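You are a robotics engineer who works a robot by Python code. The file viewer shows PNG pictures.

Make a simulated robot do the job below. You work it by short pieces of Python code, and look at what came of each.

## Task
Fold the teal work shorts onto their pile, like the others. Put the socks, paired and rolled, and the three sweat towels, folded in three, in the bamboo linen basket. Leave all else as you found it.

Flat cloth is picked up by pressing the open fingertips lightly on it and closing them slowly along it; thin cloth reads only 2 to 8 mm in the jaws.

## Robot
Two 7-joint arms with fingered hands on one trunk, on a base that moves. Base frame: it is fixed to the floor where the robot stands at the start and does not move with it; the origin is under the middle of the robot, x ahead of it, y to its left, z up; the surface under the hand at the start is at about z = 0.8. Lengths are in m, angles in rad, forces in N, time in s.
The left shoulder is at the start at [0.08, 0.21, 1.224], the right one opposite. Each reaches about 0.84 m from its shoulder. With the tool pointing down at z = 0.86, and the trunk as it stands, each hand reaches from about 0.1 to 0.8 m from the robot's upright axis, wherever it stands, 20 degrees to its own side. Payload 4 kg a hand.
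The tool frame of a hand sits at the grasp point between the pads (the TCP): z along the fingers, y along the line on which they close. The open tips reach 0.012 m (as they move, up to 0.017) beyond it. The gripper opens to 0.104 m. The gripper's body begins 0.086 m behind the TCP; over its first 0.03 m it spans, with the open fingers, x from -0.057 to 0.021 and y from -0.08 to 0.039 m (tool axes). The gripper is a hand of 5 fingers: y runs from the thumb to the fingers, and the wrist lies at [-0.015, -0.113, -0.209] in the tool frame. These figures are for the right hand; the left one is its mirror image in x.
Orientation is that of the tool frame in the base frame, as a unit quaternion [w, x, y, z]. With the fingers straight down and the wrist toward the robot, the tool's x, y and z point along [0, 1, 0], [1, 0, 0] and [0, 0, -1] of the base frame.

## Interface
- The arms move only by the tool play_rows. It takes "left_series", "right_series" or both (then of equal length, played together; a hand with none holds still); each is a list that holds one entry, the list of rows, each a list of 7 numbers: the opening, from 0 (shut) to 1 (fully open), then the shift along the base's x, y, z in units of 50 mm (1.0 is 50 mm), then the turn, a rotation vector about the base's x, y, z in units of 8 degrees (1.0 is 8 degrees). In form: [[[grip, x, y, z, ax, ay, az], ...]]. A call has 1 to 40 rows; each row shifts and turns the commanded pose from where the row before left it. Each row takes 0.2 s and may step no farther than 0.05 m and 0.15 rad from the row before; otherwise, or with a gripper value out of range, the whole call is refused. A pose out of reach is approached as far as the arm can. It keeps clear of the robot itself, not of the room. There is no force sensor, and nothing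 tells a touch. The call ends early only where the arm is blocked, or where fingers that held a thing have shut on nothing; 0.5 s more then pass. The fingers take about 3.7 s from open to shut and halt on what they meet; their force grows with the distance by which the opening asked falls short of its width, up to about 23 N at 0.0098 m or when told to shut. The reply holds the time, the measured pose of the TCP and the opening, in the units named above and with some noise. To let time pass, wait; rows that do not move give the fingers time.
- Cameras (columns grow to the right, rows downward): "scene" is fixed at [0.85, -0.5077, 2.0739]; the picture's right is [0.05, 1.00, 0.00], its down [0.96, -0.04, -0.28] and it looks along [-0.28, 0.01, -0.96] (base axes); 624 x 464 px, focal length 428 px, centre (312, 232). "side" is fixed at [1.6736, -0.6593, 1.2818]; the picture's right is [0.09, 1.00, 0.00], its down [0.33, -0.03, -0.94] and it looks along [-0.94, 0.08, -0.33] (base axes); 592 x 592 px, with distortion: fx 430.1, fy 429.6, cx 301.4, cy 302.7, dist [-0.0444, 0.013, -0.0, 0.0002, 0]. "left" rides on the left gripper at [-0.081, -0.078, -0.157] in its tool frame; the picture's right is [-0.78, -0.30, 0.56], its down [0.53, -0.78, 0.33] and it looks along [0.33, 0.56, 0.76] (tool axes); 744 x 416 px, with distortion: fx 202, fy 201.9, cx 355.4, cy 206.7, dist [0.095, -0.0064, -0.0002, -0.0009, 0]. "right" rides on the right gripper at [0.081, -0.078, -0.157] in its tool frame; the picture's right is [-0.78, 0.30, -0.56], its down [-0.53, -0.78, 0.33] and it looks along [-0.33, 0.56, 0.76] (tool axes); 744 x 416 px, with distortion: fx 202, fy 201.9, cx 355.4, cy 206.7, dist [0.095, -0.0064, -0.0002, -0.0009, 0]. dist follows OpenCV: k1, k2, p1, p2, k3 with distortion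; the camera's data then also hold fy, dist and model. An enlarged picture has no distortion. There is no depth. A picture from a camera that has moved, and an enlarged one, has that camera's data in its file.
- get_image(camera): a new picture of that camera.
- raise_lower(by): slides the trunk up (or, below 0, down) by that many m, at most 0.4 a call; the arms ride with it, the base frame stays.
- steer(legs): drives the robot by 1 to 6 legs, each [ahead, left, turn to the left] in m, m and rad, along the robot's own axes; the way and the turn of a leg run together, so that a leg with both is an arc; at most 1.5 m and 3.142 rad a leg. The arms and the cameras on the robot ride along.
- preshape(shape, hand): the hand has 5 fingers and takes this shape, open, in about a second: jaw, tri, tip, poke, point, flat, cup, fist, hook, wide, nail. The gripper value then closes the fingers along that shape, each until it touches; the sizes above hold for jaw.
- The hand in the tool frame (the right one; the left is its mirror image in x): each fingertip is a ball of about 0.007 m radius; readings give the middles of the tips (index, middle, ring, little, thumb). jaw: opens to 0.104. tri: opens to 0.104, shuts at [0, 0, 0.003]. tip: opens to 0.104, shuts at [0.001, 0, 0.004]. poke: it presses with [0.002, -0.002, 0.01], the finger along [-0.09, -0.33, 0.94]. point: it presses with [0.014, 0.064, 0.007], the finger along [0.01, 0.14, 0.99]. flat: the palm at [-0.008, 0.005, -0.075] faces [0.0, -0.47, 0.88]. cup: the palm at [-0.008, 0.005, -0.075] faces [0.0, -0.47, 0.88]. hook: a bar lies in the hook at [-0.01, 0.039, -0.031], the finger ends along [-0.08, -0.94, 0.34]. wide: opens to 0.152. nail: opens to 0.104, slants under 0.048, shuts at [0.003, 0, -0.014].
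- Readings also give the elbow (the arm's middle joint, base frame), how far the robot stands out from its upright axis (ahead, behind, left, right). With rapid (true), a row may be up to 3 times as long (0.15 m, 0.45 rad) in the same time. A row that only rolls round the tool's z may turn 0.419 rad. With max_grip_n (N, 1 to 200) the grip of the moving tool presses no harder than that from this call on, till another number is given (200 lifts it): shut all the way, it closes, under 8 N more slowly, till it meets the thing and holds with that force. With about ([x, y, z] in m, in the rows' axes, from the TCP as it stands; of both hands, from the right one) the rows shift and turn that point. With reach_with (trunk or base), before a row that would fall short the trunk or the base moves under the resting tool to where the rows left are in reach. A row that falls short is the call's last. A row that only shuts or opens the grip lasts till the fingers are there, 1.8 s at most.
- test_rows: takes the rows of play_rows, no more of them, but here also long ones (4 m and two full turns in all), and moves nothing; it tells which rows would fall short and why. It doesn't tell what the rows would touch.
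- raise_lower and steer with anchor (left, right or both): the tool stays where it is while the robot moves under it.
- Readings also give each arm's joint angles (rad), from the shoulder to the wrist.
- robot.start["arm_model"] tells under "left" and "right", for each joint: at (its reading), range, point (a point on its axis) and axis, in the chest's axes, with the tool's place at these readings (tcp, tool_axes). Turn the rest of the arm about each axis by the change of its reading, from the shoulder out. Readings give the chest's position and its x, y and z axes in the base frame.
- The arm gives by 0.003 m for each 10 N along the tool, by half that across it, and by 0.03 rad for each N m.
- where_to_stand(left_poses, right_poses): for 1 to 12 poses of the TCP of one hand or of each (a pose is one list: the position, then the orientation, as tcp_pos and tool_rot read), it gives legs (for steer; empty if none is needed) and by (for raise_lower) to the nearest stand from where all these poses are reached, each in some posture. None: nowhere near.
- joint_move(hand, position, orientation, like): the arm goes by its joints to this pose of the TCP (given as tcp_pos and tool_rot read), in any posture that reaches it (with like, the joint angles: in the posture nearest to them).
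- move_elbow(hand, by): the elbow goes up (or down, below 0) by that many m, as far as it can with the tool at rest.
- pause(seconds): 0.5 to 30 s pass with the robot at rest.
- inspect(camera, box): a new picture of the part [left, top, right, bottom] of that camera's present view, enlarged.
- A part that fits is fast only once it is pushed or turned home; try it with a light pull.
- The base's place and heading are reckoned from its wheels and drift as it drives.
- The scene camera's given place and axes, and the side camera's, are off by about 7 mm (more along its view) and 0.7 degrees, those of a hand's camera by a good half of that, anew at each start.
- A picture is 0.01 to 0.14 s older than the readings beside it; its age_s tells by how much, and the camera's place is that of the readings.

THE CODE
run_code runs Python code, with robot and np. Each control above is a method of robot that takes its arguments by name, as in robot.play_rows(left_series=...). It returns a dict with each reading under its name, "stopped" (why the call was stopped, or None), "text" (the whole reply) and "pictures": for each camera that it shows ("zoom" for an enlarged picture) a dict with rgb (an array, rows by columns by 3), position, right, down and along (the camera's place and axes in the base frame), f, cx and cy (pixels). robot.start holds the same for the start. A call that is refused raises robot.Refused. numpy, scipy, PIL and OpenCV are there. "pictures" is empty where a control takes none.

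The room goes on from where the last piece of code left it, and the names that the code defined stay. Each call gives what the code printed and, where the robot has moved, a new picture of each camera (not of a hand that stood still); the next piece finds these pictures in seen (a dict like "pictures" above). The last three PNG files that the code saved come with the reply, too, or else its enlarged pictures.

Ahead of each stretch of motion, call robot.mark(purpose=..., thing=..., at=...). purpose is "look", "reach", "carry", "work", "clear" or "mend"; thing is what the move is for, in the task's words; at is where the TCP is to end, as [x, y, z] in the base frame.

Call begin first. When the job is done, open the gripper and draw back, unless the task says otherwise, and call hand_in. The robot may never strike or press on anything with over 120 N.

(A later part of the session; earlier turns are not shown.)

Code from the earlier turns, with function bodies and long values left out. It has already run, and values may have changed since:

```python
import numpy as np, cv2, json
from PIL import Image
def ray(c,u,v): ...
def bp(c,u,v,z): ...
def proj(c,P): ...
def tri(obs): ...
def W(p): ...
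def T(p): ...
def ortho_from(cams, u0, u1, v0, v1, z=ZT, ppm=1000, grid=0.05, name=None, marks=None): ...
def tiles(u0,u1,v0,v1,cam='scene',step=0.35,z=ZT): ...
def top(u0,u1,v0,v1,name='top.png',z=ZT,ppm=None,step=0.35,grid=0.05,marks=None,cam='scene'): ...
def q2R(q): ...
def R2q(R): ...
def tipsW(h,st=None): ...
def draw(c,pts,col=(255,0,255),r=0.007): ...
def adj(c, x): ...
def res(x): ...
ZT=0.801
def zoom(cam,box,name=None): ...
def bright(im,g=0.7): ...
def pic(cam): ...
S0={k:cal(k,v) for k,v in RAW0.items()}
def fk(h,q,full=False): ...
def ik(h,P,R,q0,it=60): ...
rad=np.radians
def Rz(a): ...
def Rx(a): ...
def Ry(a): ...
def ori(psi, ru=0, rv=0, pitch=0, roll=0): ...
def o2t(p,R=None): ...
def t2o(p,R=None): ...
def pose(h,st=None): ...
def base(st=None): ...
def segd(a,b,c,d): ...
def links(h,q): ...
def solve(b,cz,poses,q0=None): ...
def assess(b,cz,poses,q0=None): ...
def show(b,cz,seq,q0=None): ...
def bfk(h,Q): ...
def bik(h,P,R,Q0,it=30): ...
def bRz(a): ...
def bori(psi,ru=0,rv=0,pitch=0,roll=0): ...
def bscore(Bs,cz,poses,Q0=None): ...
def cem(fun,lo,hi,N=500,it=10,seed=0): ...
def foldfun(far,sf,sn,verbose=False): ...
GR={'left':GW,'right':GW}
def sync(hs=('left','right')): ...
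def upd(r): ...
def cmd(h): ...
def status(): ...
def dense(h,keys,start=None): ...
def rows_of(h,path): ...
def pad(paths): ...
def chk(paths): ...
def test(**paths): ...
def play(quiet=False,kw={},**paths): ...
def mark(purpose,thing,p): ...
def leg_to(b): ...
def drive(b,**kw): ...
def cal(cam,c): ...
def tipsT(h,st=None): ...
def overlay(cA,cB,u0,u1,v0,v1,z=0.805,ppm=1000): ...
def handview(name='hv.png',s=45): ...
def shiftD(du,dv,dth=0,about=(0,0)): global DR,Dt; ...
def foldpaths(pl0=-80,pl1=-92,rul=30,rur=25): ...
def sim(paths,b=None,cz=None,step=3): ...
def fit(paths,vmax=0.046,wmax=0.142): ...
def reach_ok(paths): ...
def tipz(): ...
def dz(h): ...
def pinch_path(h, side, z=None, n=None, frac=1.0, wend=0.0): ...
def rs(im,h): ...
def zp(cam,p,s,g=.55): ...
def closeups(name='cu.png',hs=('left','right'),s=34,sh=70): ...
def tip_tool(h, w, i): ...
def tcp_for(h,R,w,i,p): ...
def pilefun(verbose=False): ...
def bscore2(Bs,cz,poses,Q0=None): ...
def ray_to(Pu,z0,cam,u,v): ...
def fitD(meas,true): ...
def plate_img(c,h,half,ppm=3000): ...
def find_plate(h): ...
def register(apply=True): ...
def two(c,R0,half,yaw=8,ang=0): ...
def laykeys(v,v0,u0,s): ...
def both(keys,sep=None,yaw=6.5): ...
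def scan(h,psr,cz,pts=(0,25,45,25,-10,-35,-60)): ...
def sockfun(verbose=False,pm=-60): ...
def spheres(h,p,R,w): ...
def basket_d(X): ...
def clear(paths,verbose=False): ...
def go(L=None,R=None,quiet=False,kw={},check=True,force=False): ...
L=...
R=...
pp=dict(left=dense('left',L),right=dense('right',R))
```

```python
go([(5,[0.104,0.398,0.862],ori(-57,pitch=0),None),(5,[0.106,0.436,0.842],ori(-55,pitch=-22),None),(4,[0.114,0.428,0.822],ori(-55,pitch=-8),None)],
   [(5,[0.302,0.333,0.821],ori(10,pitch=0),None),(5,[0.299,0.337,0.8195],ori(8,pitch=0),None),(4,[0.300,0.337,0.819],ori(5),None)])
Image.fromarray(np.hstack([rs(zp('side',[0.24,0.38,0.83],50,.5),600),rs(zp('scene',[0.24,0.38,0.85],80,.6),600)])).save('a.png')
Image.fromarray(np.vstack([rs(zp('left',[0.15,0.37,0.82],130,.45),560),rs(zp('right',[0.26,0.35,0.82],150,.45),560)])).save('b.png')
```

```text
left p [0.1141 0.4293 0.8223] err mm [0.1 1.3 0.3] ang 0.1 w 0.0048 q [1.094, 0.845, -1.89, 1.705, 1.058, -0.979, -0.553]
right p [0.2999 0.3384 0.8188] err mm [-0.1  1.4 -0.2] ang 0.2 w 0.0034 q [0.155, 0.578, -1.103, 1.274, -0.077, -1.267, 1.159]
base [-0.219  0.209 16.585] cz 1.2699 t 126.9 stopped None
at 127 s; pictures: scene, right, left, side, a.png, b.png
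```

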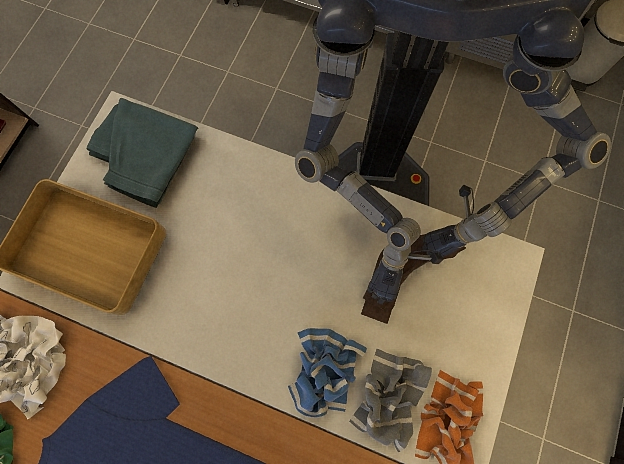

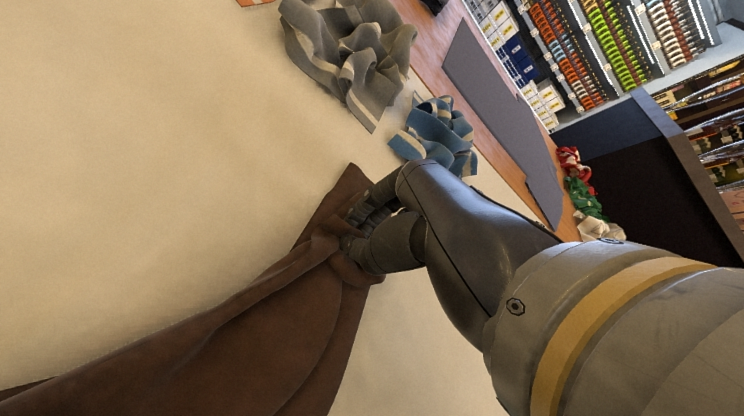

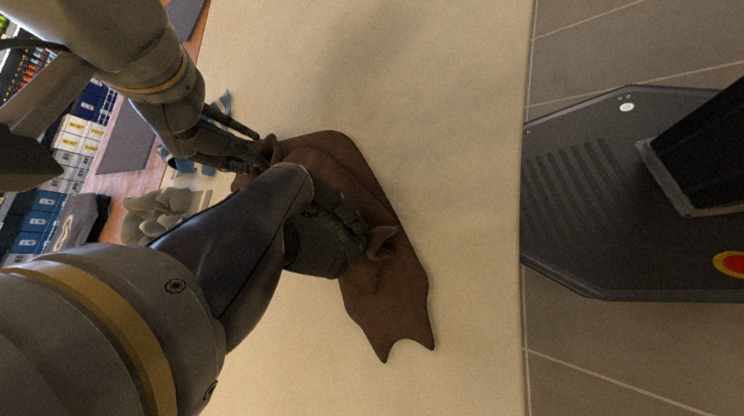

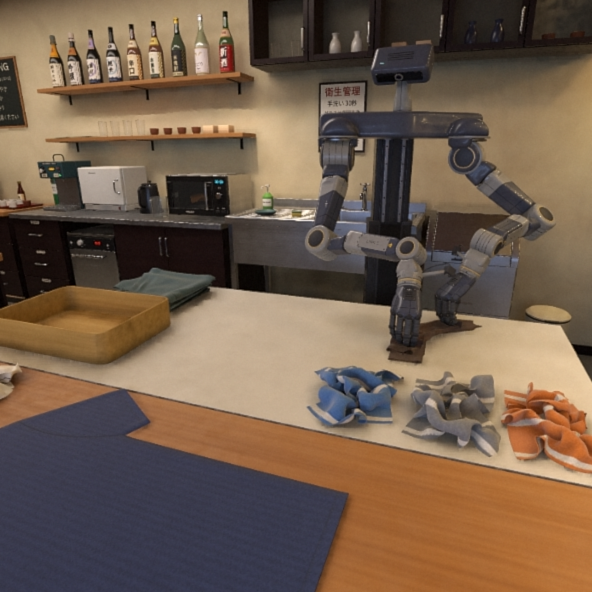

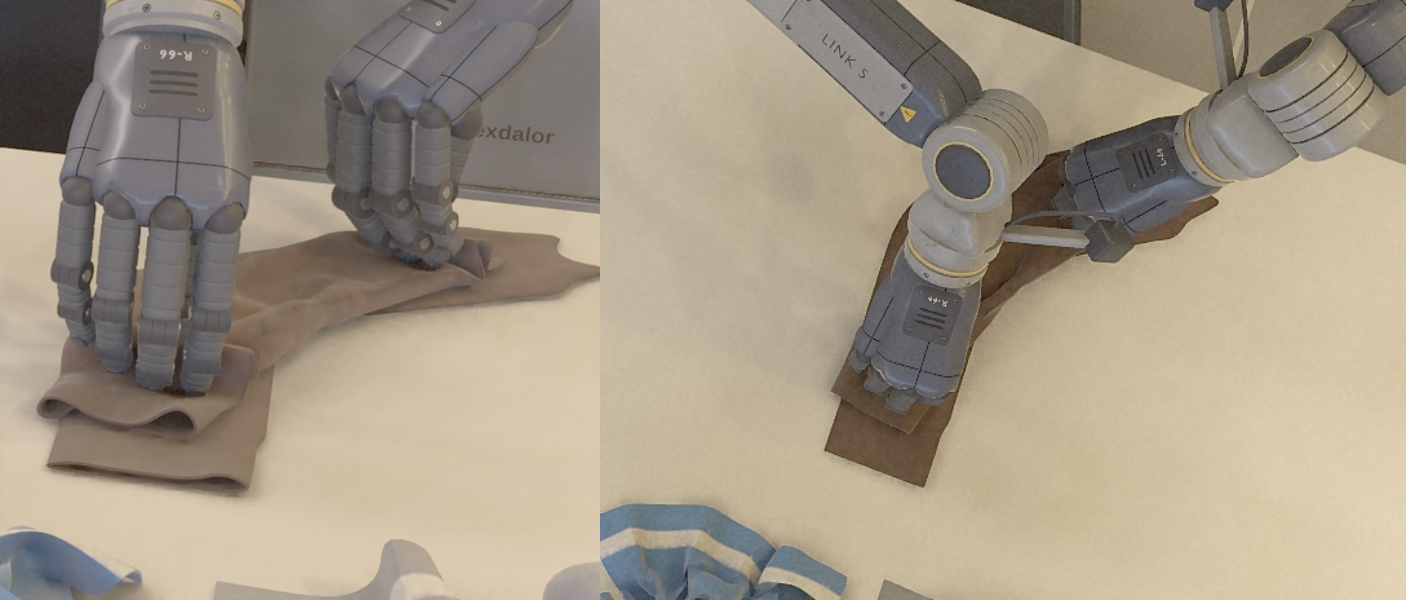

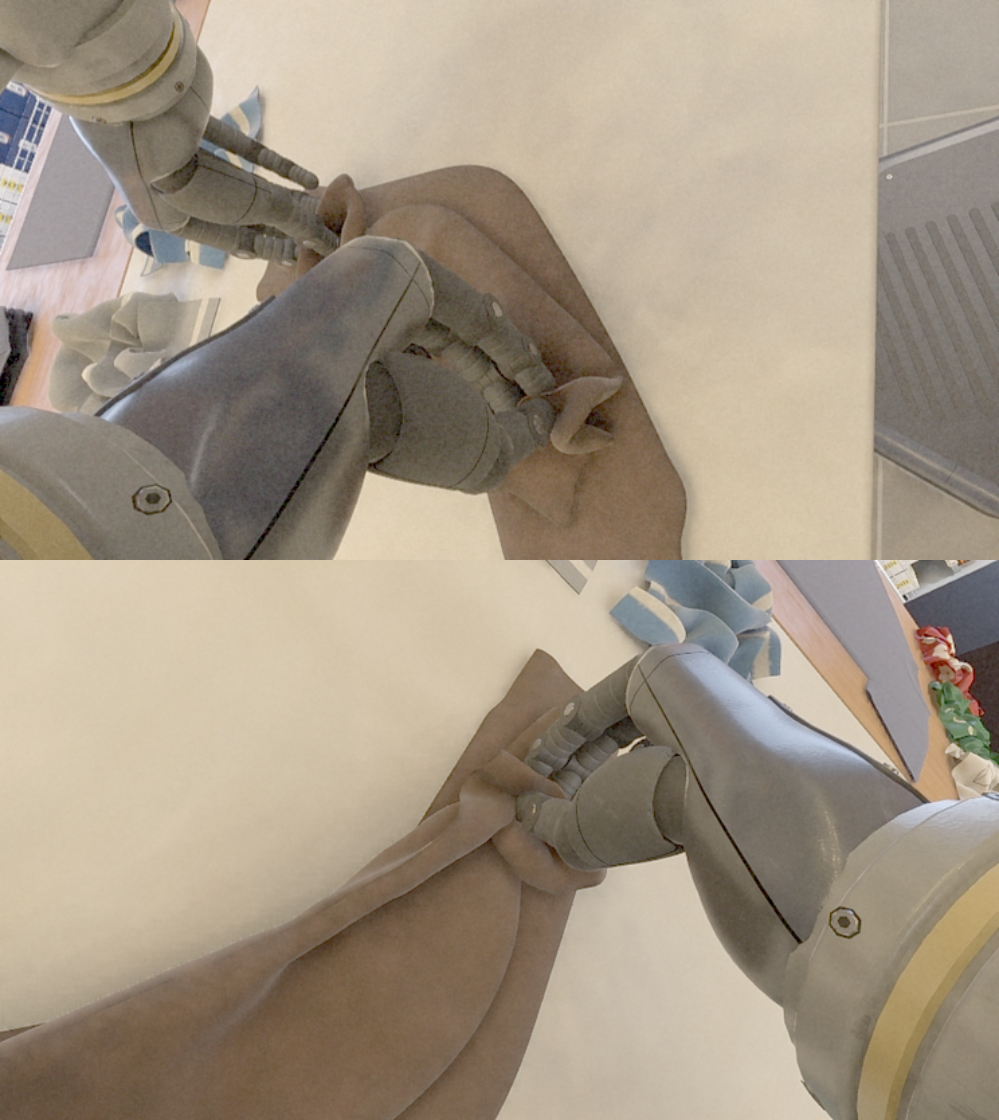

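```python
def spread_path(h,side,w,z,R=None,n=None):
    p,R0=cmd(h);R=R0 if R is None else R;y=R[:,1].copy();y[2]=0;n=n or int(round(w/0.005));p=p.copy();p[2]=z
    return [(p,R,0.0)]*2+[(p-side*y*max(0,w*i/n-0.004)/2,R,w*i/n) for i in range(1,n+1)]
mark('clear','socks',[0.33,0.33,0.86])
play(left=spread_path('left',+1,0.055,0.8175,ori(-55,pitch=0)),right=spread_path('right',-1,0.055,0.8175,ori(5,pitch=0),n=11),quiet=True)
go(L=[(5,cmd('left')[0]+[-0.008,0.012,0.04],None,0.06)],R=[(3,cmd('right')[0]+[0,-0.005,0.04],None,None),(6,[0.26,0.22,0.88],ori(50),0.03)])
Image.fromarray(np.hstack([rs(zp('side',[0.24,0.38,0.82],45,.5),600),rs(zp('scene',[0.24,0.38,0.82],70,.6),600)])).save('a.png')
Image.fromarray(np.vstack([rs(zp('left',[0.15,0.39,0.82],130,.45),560),rs(zp('right',[0.24,0.35,0.82],130,.45),560)])).save('b.png')
top(0.0,0.46,0.22,0.60,'top.png',z=0.808,ppm=2000,grid=0.025);
```

```text
left p [0.0927 0.4623 0.8571] err mm [ 1.3  1.4 -0.4] ang 0.3 w 0.0587 q [1.354, 0.923, -1.93, 1.808, 1.302, -0.944, -0.798]
right p [0.2611 0.2216 0.8801] err mm [1.1 1.6 0.1] ang 0.2 w 0.03 q [1.079, 0.438, -1.41, 1.782, 0.545, -1.189, -0.159]
base [-0.219  0.209 16.585] cz 1.2692 t 132.8 stopped None
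at 133 s; pictures: scene, right, left, side, a.png, b.png, top.png
```

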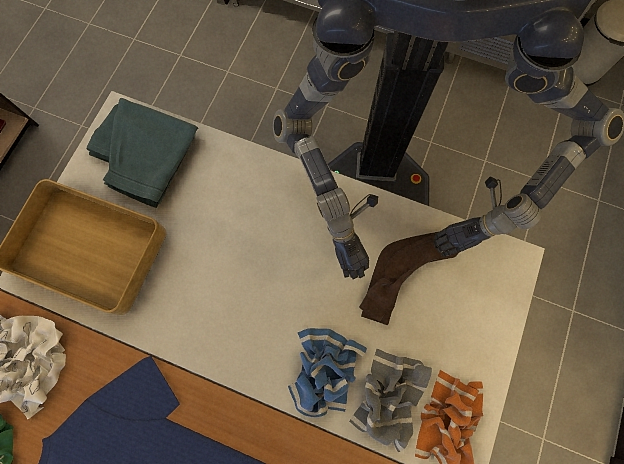

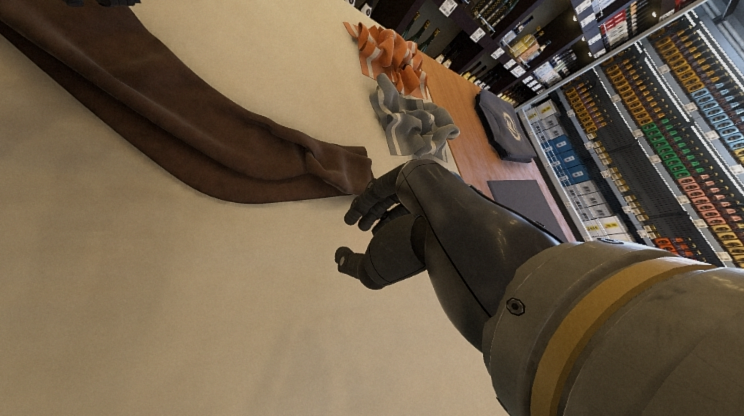

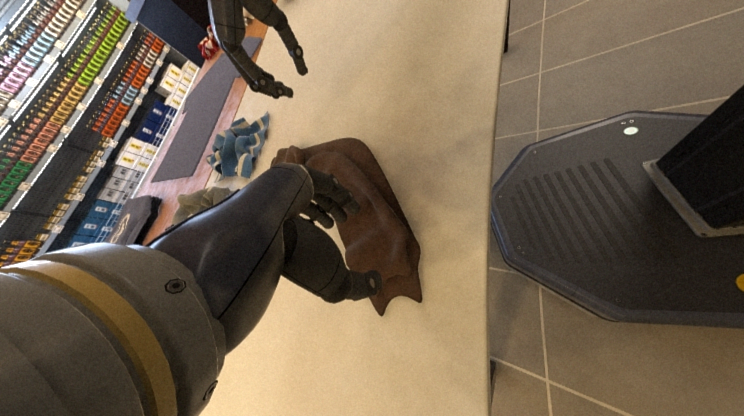

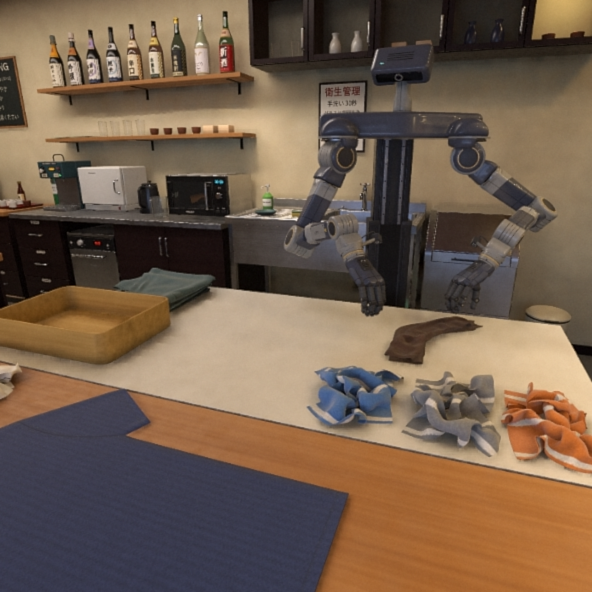

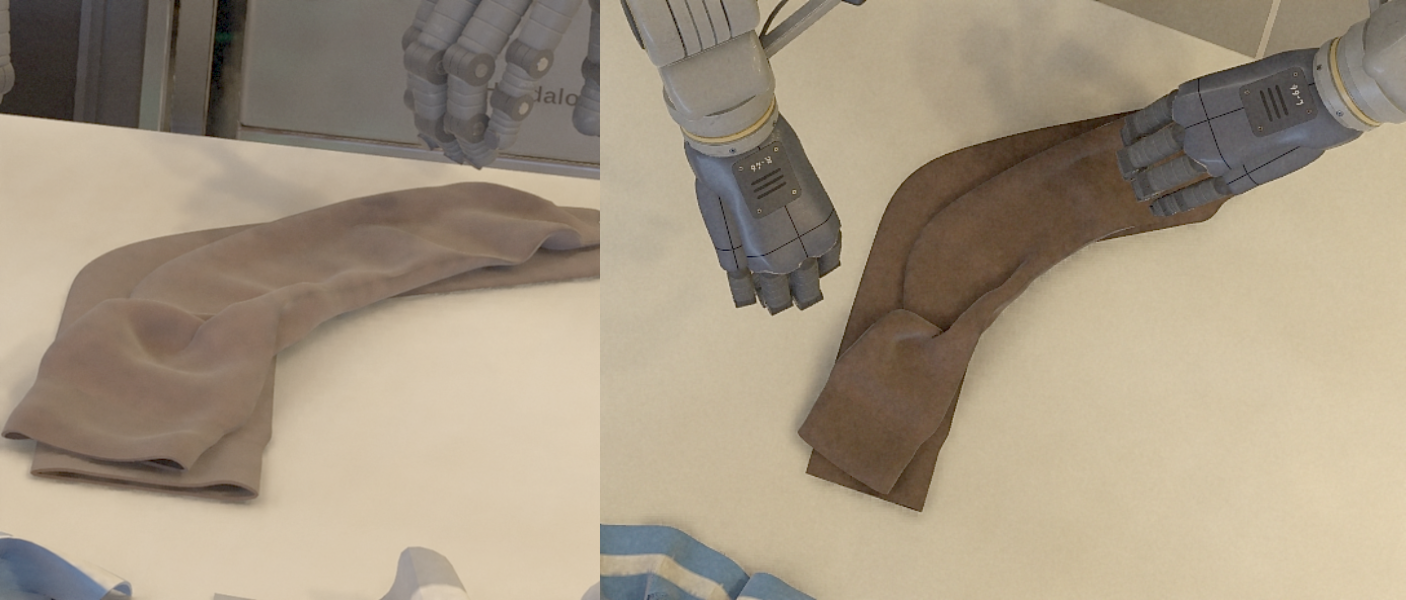

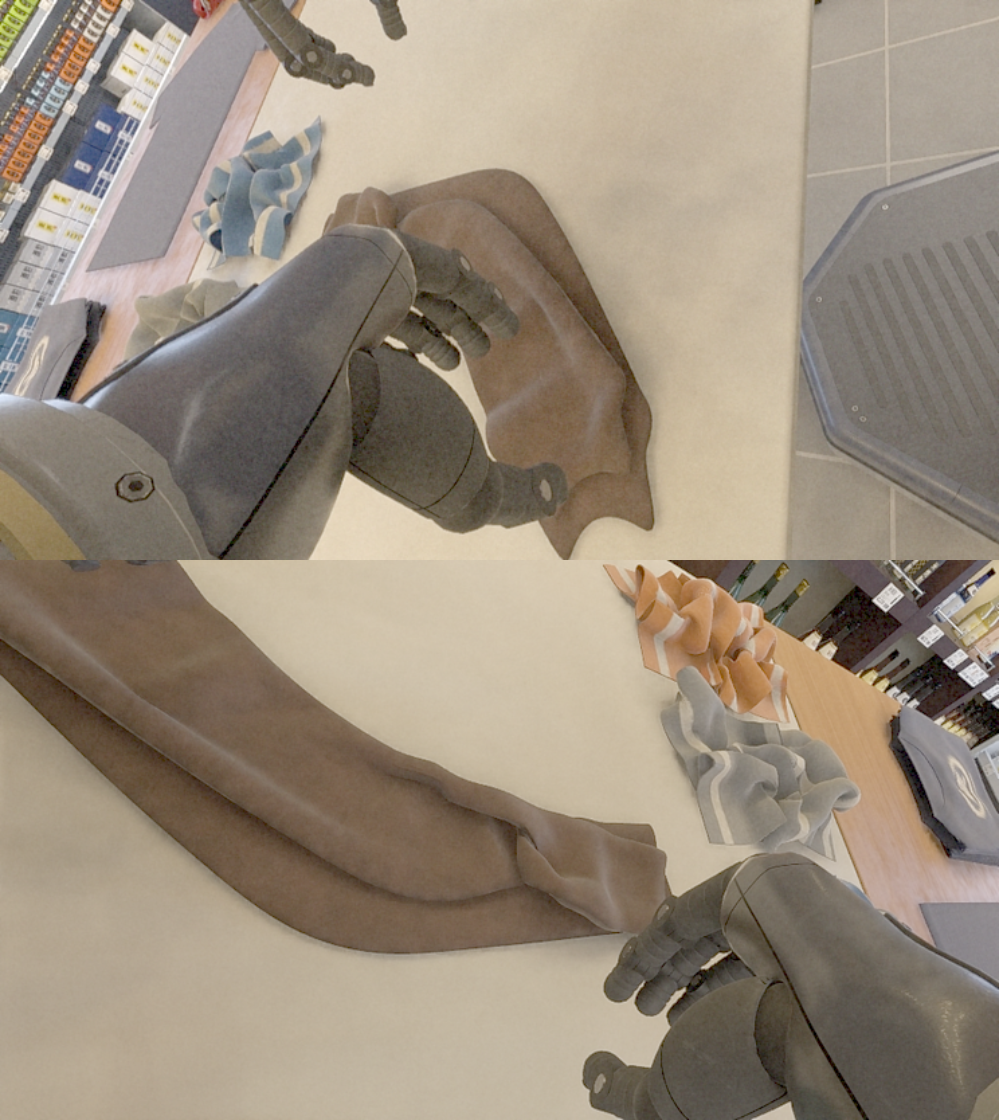

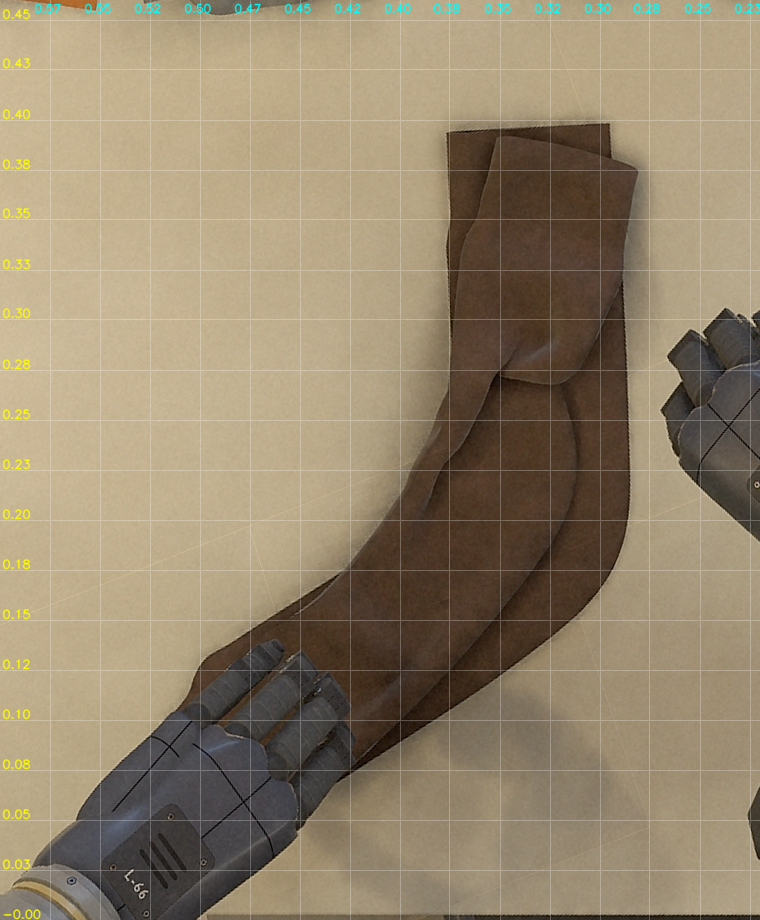

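```python
def tipspose(h,o,psi,th,fg,lat=0):
    # th, fg: (s,z) of the thumb's and the fingers' tip middles in the rolling plane through o with heading psi
    th=np.array(th,float);fg=np.array(fg,float);dd=fg-th;w=np.linalg.norm(dd)-0.015;pt=np.degrees(np.arctan2(dd[1],dd[0]))+np.degrees(0.0012/np.linalg.norm(dd))
    R=ori(psi,pitch=pt);d=np.array([np.cos(rad(psi)),np.sin(rad(psi)),0]);n=np.array([-d[1],d[0],0]);m=(th+fg)/2
    p=np.array([o[0],o[1],0])+d*m[0]+n*lat+[0,0,m[1]]-0.0035*R[:,2]
    return p,R,max(w,0)
o1=(0.077,0.498);ps1=-56
mark('work','socks',[0.12,0.43,0.83])
k0=tipspose('left',o1,ps1,(0.012,0.826),(0.076,0.828));k1=tipspose('left',o1,ps1,(0.012,0.8085),(0.076,0.8105))
go(L=[(3,*k0),(3,*k1)]);tipz()
play(left=pinch_path('left',+1),kw=dict(max_grip_n=8));tipz();closeups(hs=('left',))
```

```text
left p [0.1026 0.4627 0.8155] err mm [1.1 1.  2.5] ang 0.3 w 0.0484 q [1.356, 0.838, -1.958, 1.649, 1.367, -0.876, -0.997]
right p [0.2604 0.2217 0.8802] err mm [0.4 1.7 0.2] ang 0.2 w 0.0315 q [1.084, 0.433, -1.414, 1.782, 0.541, -1.187, -0.161]
base [-0.219  0.209 16.585] cz 1.2694 t 134.2 stopped None
left tips z [0.8137 0.8128 0.817  0.8294 0.8106] tool z [0.0032, 0.0042, -0.0001, -0.0124, 0.0035]
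right tips z [0.8758 0.8762 0.8793 0.8923 0.878 ] tool z [0.0044, 0.004, 0.0009, -0.0121, 0.0022]
left p [0.1139 0.4446 0.8138] err mm [0.3 0.8 0.8] ang 0.3 w 0.0141 q [1.288, 0.82, -1.946, 1.637, 1.337, -0.848, -0.942]
right p [0.2606 0.2218 0.88  ] err mm [0.6 1.8 0. ] ang 0.2 w 0.0315 q [1.082, 0.433, -1.414, 1.782, 0.541, -1.187, -0.161]
base [-0.219  0.209 16.47 ] cz 1.2693 t 137.9 stopped None
left tips z [0.8111 0.8115 0.8139 0.8262 0.8127] tool z [0.0033, 0.0029, 0.0003, -0.012, 0.0008]
right tips z [0.8756 0.876  0.8791 0.8921 0.8778] tool z [0.0044, 0.004, 0.0009, -0.0121, 0.0022]
at 138 s; pictures: scene, left, side, cu.png
```

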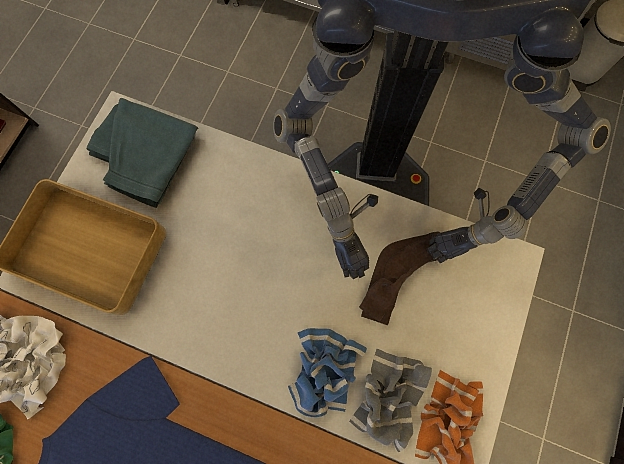

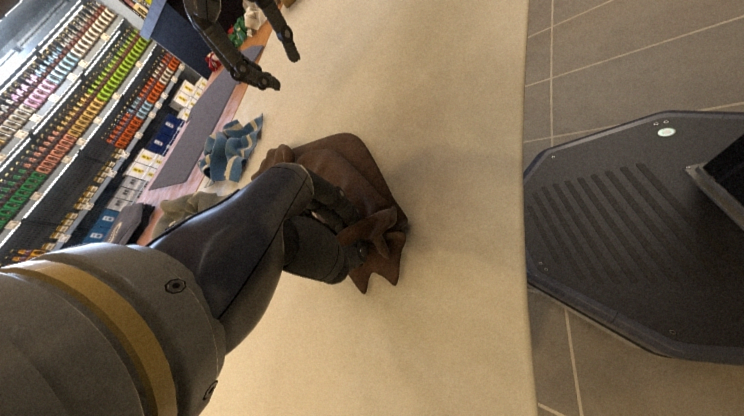

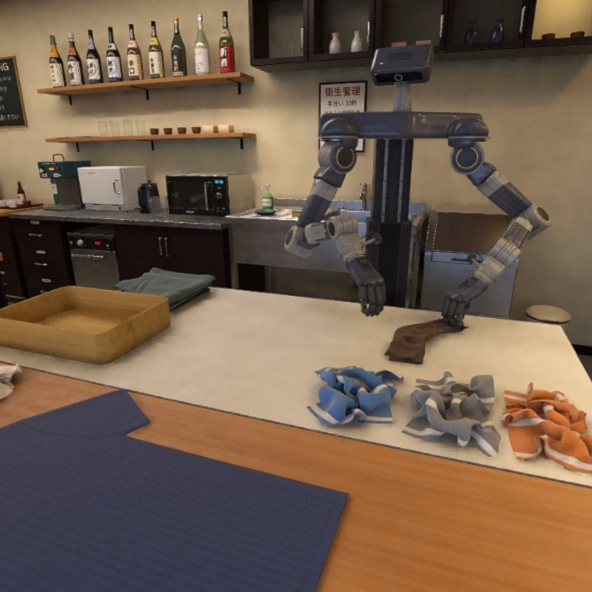

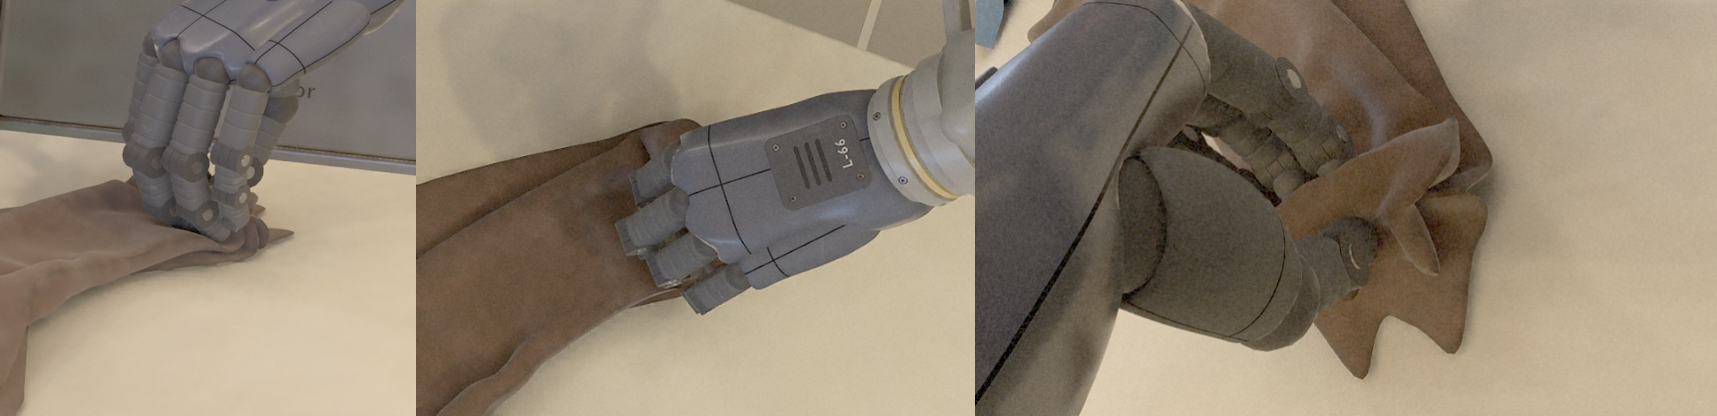

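```python
def sp(o,psi,s,z,lat=0):
    d=np.array([np.cos(rad(psi)),np.sin(rad(psi)),0]);n=np.array([-d[1],d[0],0]);return np.array([o[0],o[1],z])+d*s+n*lat
def rollview(p,h='left',s=30,sh=85):
    ims=[rs(zp('side',p,s,.5),450),rs(zp('scene',p,s+4,.55),450),rs(zp(h,p,sh,.42),450)]
    Image.fromarray(np.hstack(ims)).save('a.png')
go(L=[(4,sp(o1,ps1,0.076,0.836),ori(ps1,pitch=-25),None),(6,sp(o1,ps1,0.108,0.840),ori(ps1,pitch=-60),None)],force=True)
rollview(sp(o1,ps1,0.11,0.83));Image.fromarray(rs(zp('right',sp(o1,ps1,0.11,0.83),50,.42),500)).save('b.png')
```

```text
left p [0.1376 0.4103 0.8393] err mm [ 0.2  1.9 -0.7] ang 0.4 w 0.009 q [0.066, 1.07, -1.681, 1.1, 1.107, -1.655, -0.127]
right p [0.2608 0.2213 0.8798] err mm [ 0.8  1.3 -0.2] ang 0.2 w 0.0315 q [1.086, 0.431, -1.415, 1.785, 0.541, -1.187, -0.161]
base [-0.219  0.209 16.585] cz 1.2692 t 141.0 stopped None
at 141 s; pictures: scene, left, side, a.png, b.png
```

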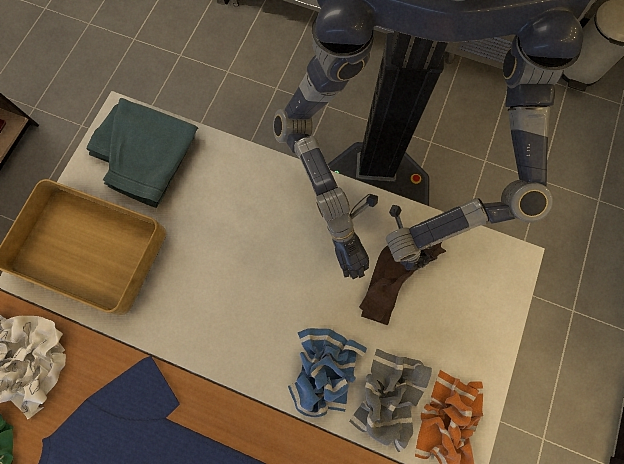

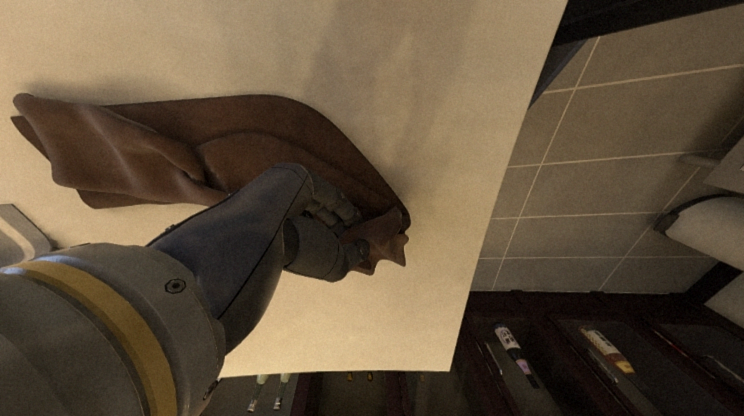

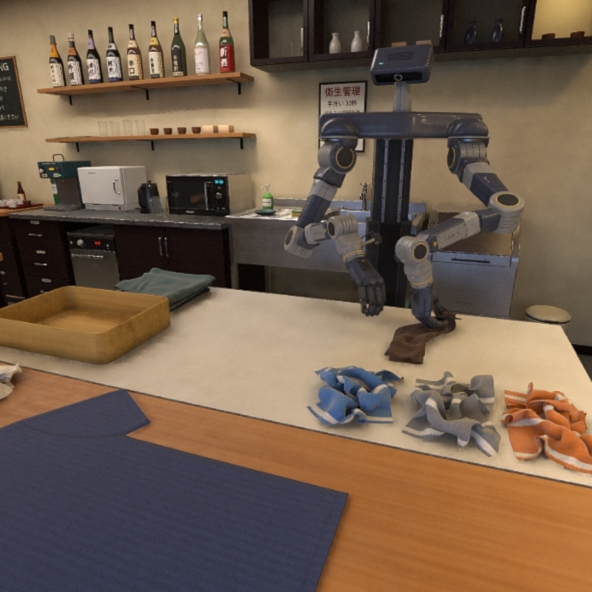

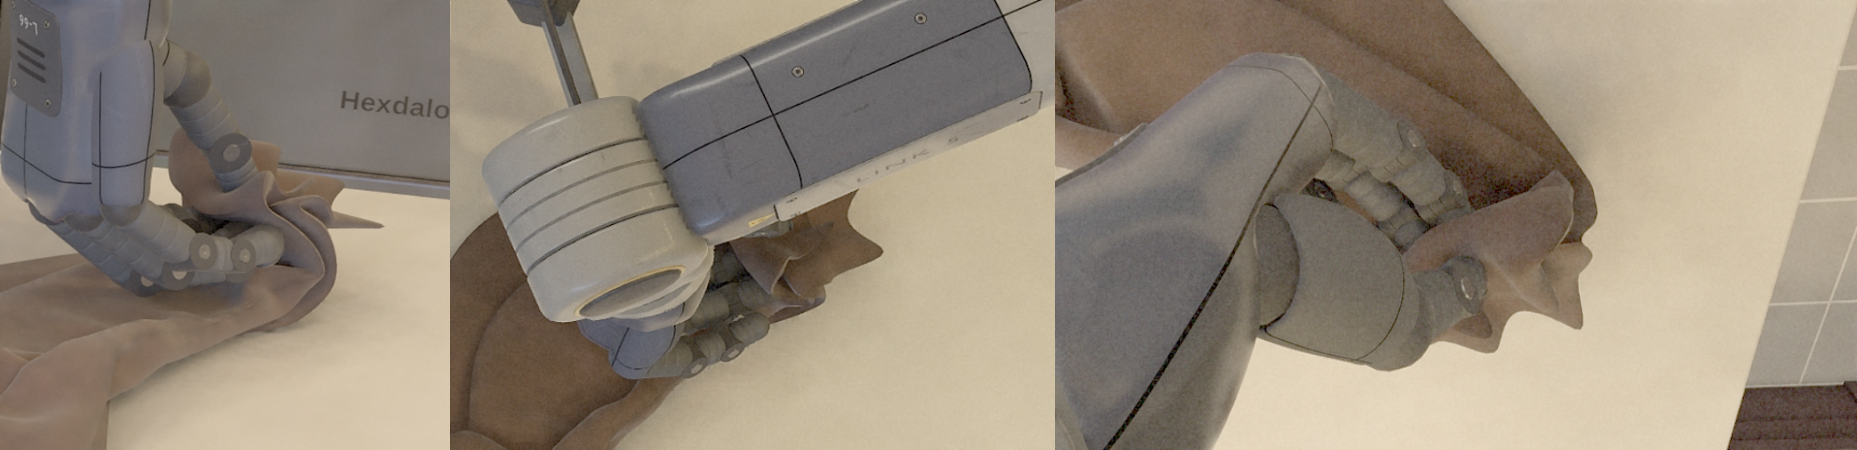

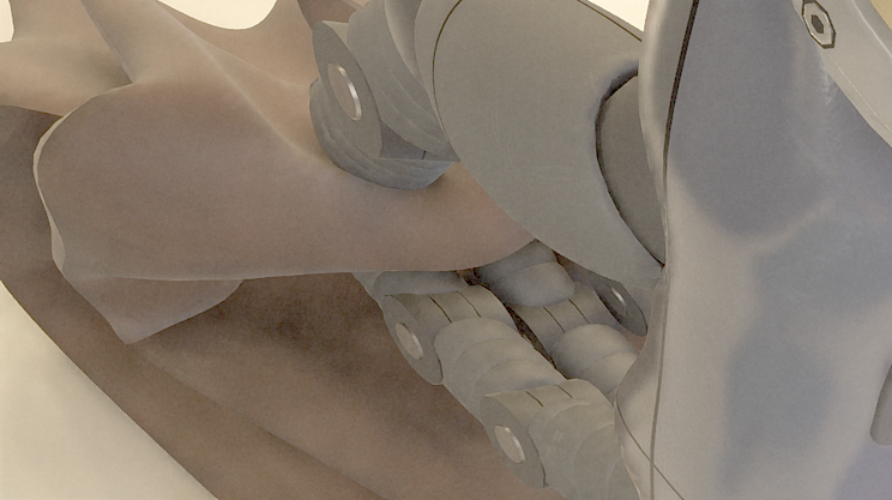

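```python
def tk(n,o,psi,th,fg,lat=0,h='left'): return (n,*tipspose(h,o,psi,th,fg,lat))
go(L=[tk(4,o1,ps1,(0.106,0.845),(0.129,0.824)),tk(4,o1,ps1,(0.110,0.834),(0.150,0.821)),tk(3,o1,ps1,(0.112,0.826),(0.166,0.823)),tk(4,o1,ps1,(0.100,0.852),(0.168,0.848))],force=True)
rollview(sp(o1,ps1,0.12,0.82));Image.fromarray(rs(zp('right',sp(o1,ps1,0.12,0.82),60,.42),500)).save('b.png')
```

```text
left p [0.153  0.3888 0.8535] err mm [1. 2. 0.] ang 0.2 w 0.0514 q [0.93, 0.857, -1.763, 1.681, 1.121, -0.955, -0.513]
right p [0.2607 0.2217 0.8799] err mm [ 0.7  1.7 -0.1] ang 0.2 w 0.0315 q [1.086, 0.431, -1.415, 1.782, 0.541, -1.185, -0.161]
base [-0.219  0.209 16.585] cz 1.2698 t 144.6 stopped None
at 145 s; pictures: scene, left, side, a.png, b.png
```

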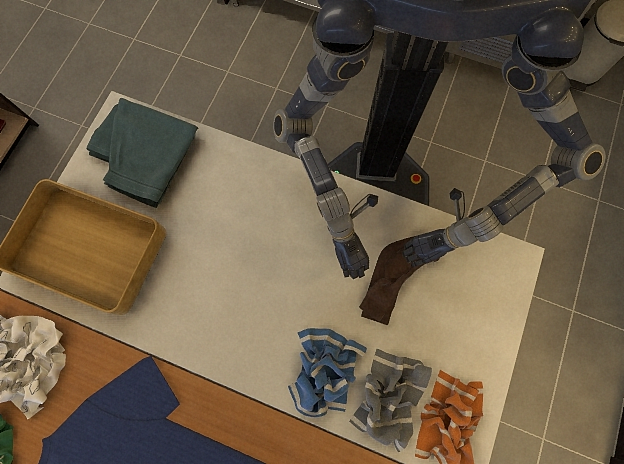

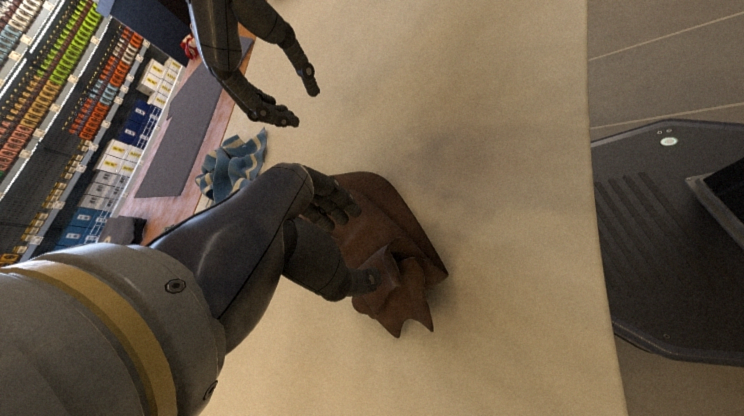

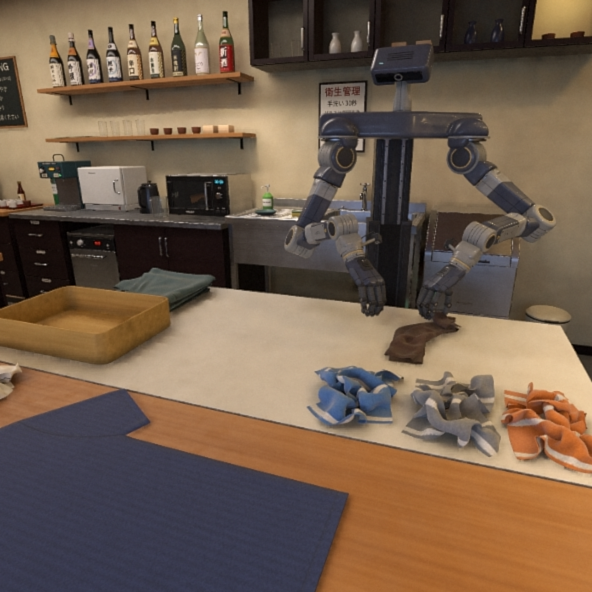

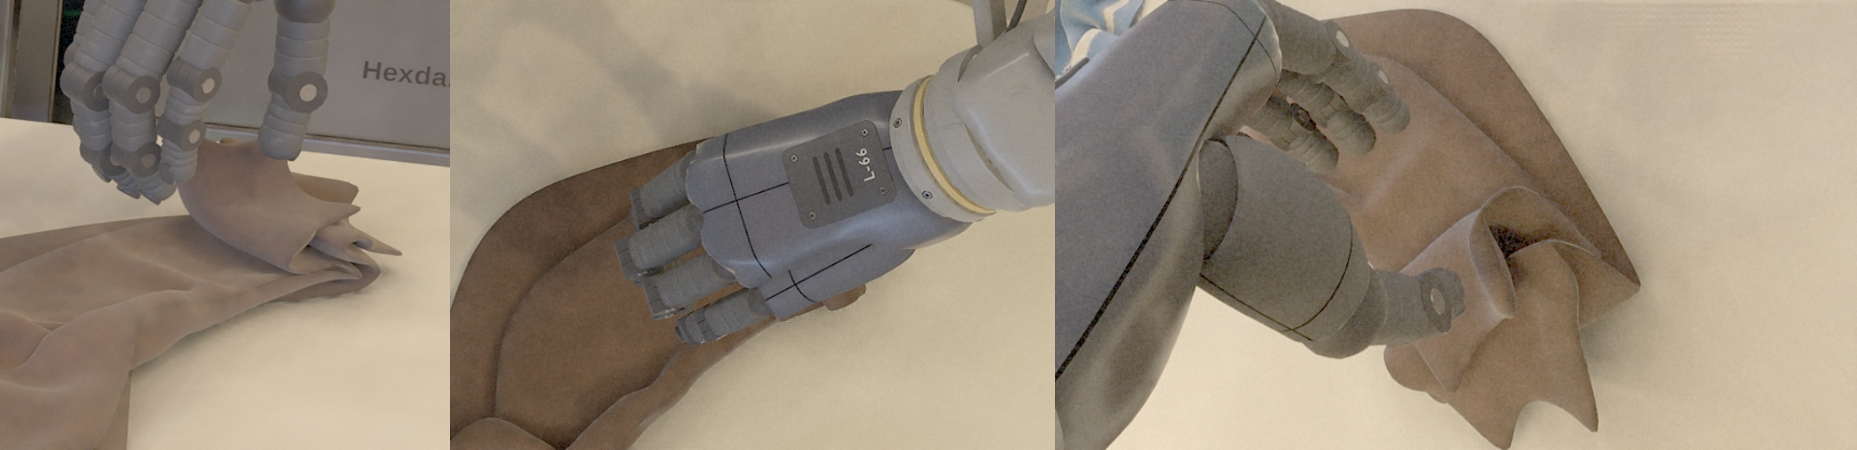

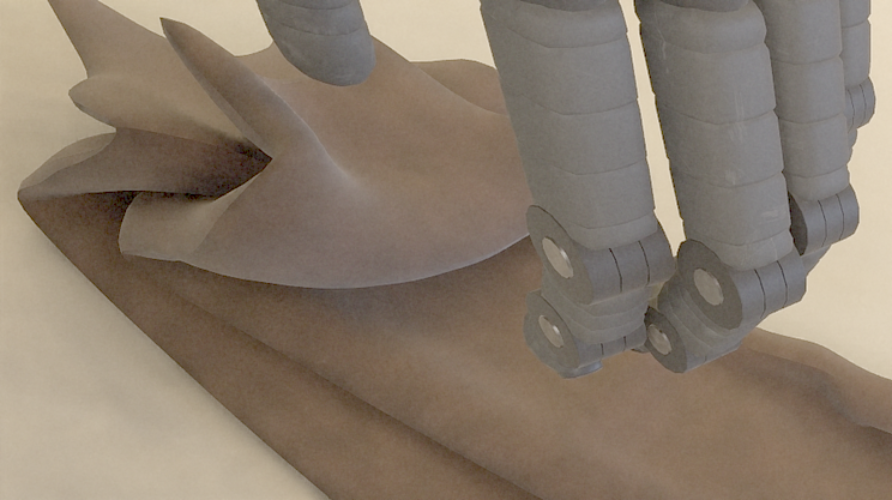

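```python
def zc_(cam,p,s):
    c=S0[cam] if cam in('scene','side') else pic(cam)
    q=proj(c,W(p));hh,ww=c['rgb'].shape[:2];sx=s*ww/hh;q=np.clip(q,[sx,s],[ww-sx,hh-s])
    return zoom(cam,[q[0]-sx,q[1]-s,q[0]+sx,q[1]+s])
def scaleview(o,psi,s0,cams=(('side',26),('scene',30),('left',80),('right',55)),name='a.png',span=0.07):
    ims=[]
    for cam,s in cams:
        c=zc_(cam,sp(o,psi,s0,0.82),s);im=bright(c['rgb'],.45).copy()
        for lat in(-0.06,0.06):
            for ss in np.arange(round((s0-span)/.02)*.02,s0+span+.001,0.02):
                a=proj(c,W(sp(o,psi,ss,0.802,lat)));b=proj(c,W(sp(o,psi,ss,0.802,lat*.75)))
                if np.abs(a).max()<3000:
                    cv2.line(im,tuple(map(int,a)),tuple(map(int,b)),(0,0,255) if lat<0 else (255,0,0),1,cv2.LINE_AA);cv2.putText(im,'%d'%round(ss*100),tuple(map(int,a)),0,.45,(0,0,255) if lat<0 else (255,0,0),1,cv2.LINE_AA)
        ims.append(rs(im,480))
    a=np.hstack(ims[:2]);b=np.hstack(ims[2:]);w_=max(a.shape[1],b.shape[1])
    Image.fromarray(np.vstack([np.pad(x,((0,0),(0,w_-x.shape[1]),(0,0))) for x in(a,b)])).save(name)
scaleview(o1,ps1,0.11)
```

```text
at 145 s; pictures: a.png
```

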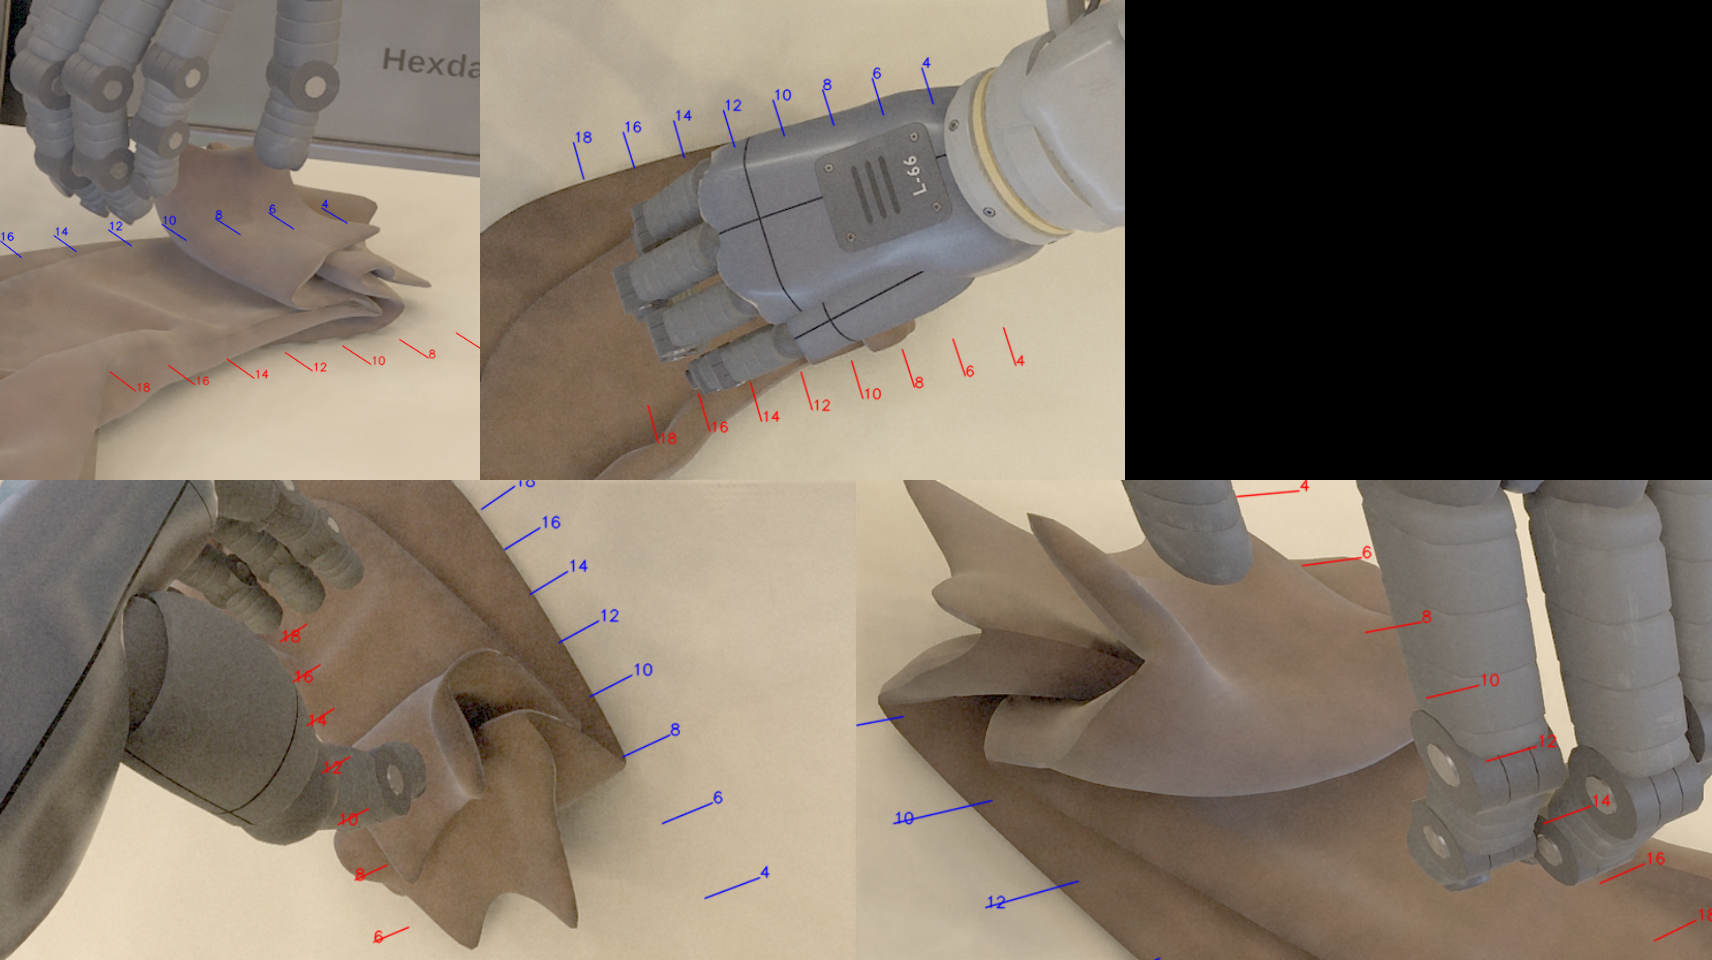

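```python
go(L=[tk(5,o1,ps1,(0.052,0.848),(0.150,0.850),0.002),tk(5,o1,ps1,(0.050,0.8100),(0.146,0.826),0.002),tk(6,o1,ps1,(0.072,0.8098),(0.136,0.822),0.002),tk(5,o1,ps1,(0.085,0.8105),(0.126,0.819),0.002)],force=True)
scaleview(o1,ps1,0.11,name='b.png')
go(L=[tk(5,o1,ps1,(0.096,0.838),(0.135,0.824),0.002),tk(6,o1,ps1,(0.126,0.859),(0.145,0.823),0.002)],force=True)
scaleview(o1,ps1,0.13)
```

```text
left p [0.1378 0.4144 0.8184] err mm [0.6 2.1 0.2] ang 0.2 w 0.0265 q [1.304, 0.712, -1.902, 1.566, 1.491, -0.808, -1.154]
right p [0.2606 0.2218 0.8799] err mm [ 0.6  1.8 -0.1] ang 0.2 w 0.0315 q [1.084, 0.433, -1.414, 1.782, 0.541, -1.187, -0.161]
base [-0.219  0.209 16.585] cz 1.2694 t 149.4 stopped None
left p [0.1569 0.3861 0.8427] err mm [ 0.7  1.8 -0. ] ang 0.3 w 0.0258 q [-0.07, 1.094, -1.639, 0.953, 1.141, -1.656, -0.161]
right p [0.2607 0.2212 0.8799] err mm [ 0.7  1.2 -0.1] ang 0.2 w 0.0315 q [1.087, 0.431, -1.415, 1.785, 0.539, -1.187, -0.161]
base [-0.219  0.209 16.585] cz 1.2693 t 153.0 stopped None
at 153 s; pictures: scene, left, side, b.png, a.png
```

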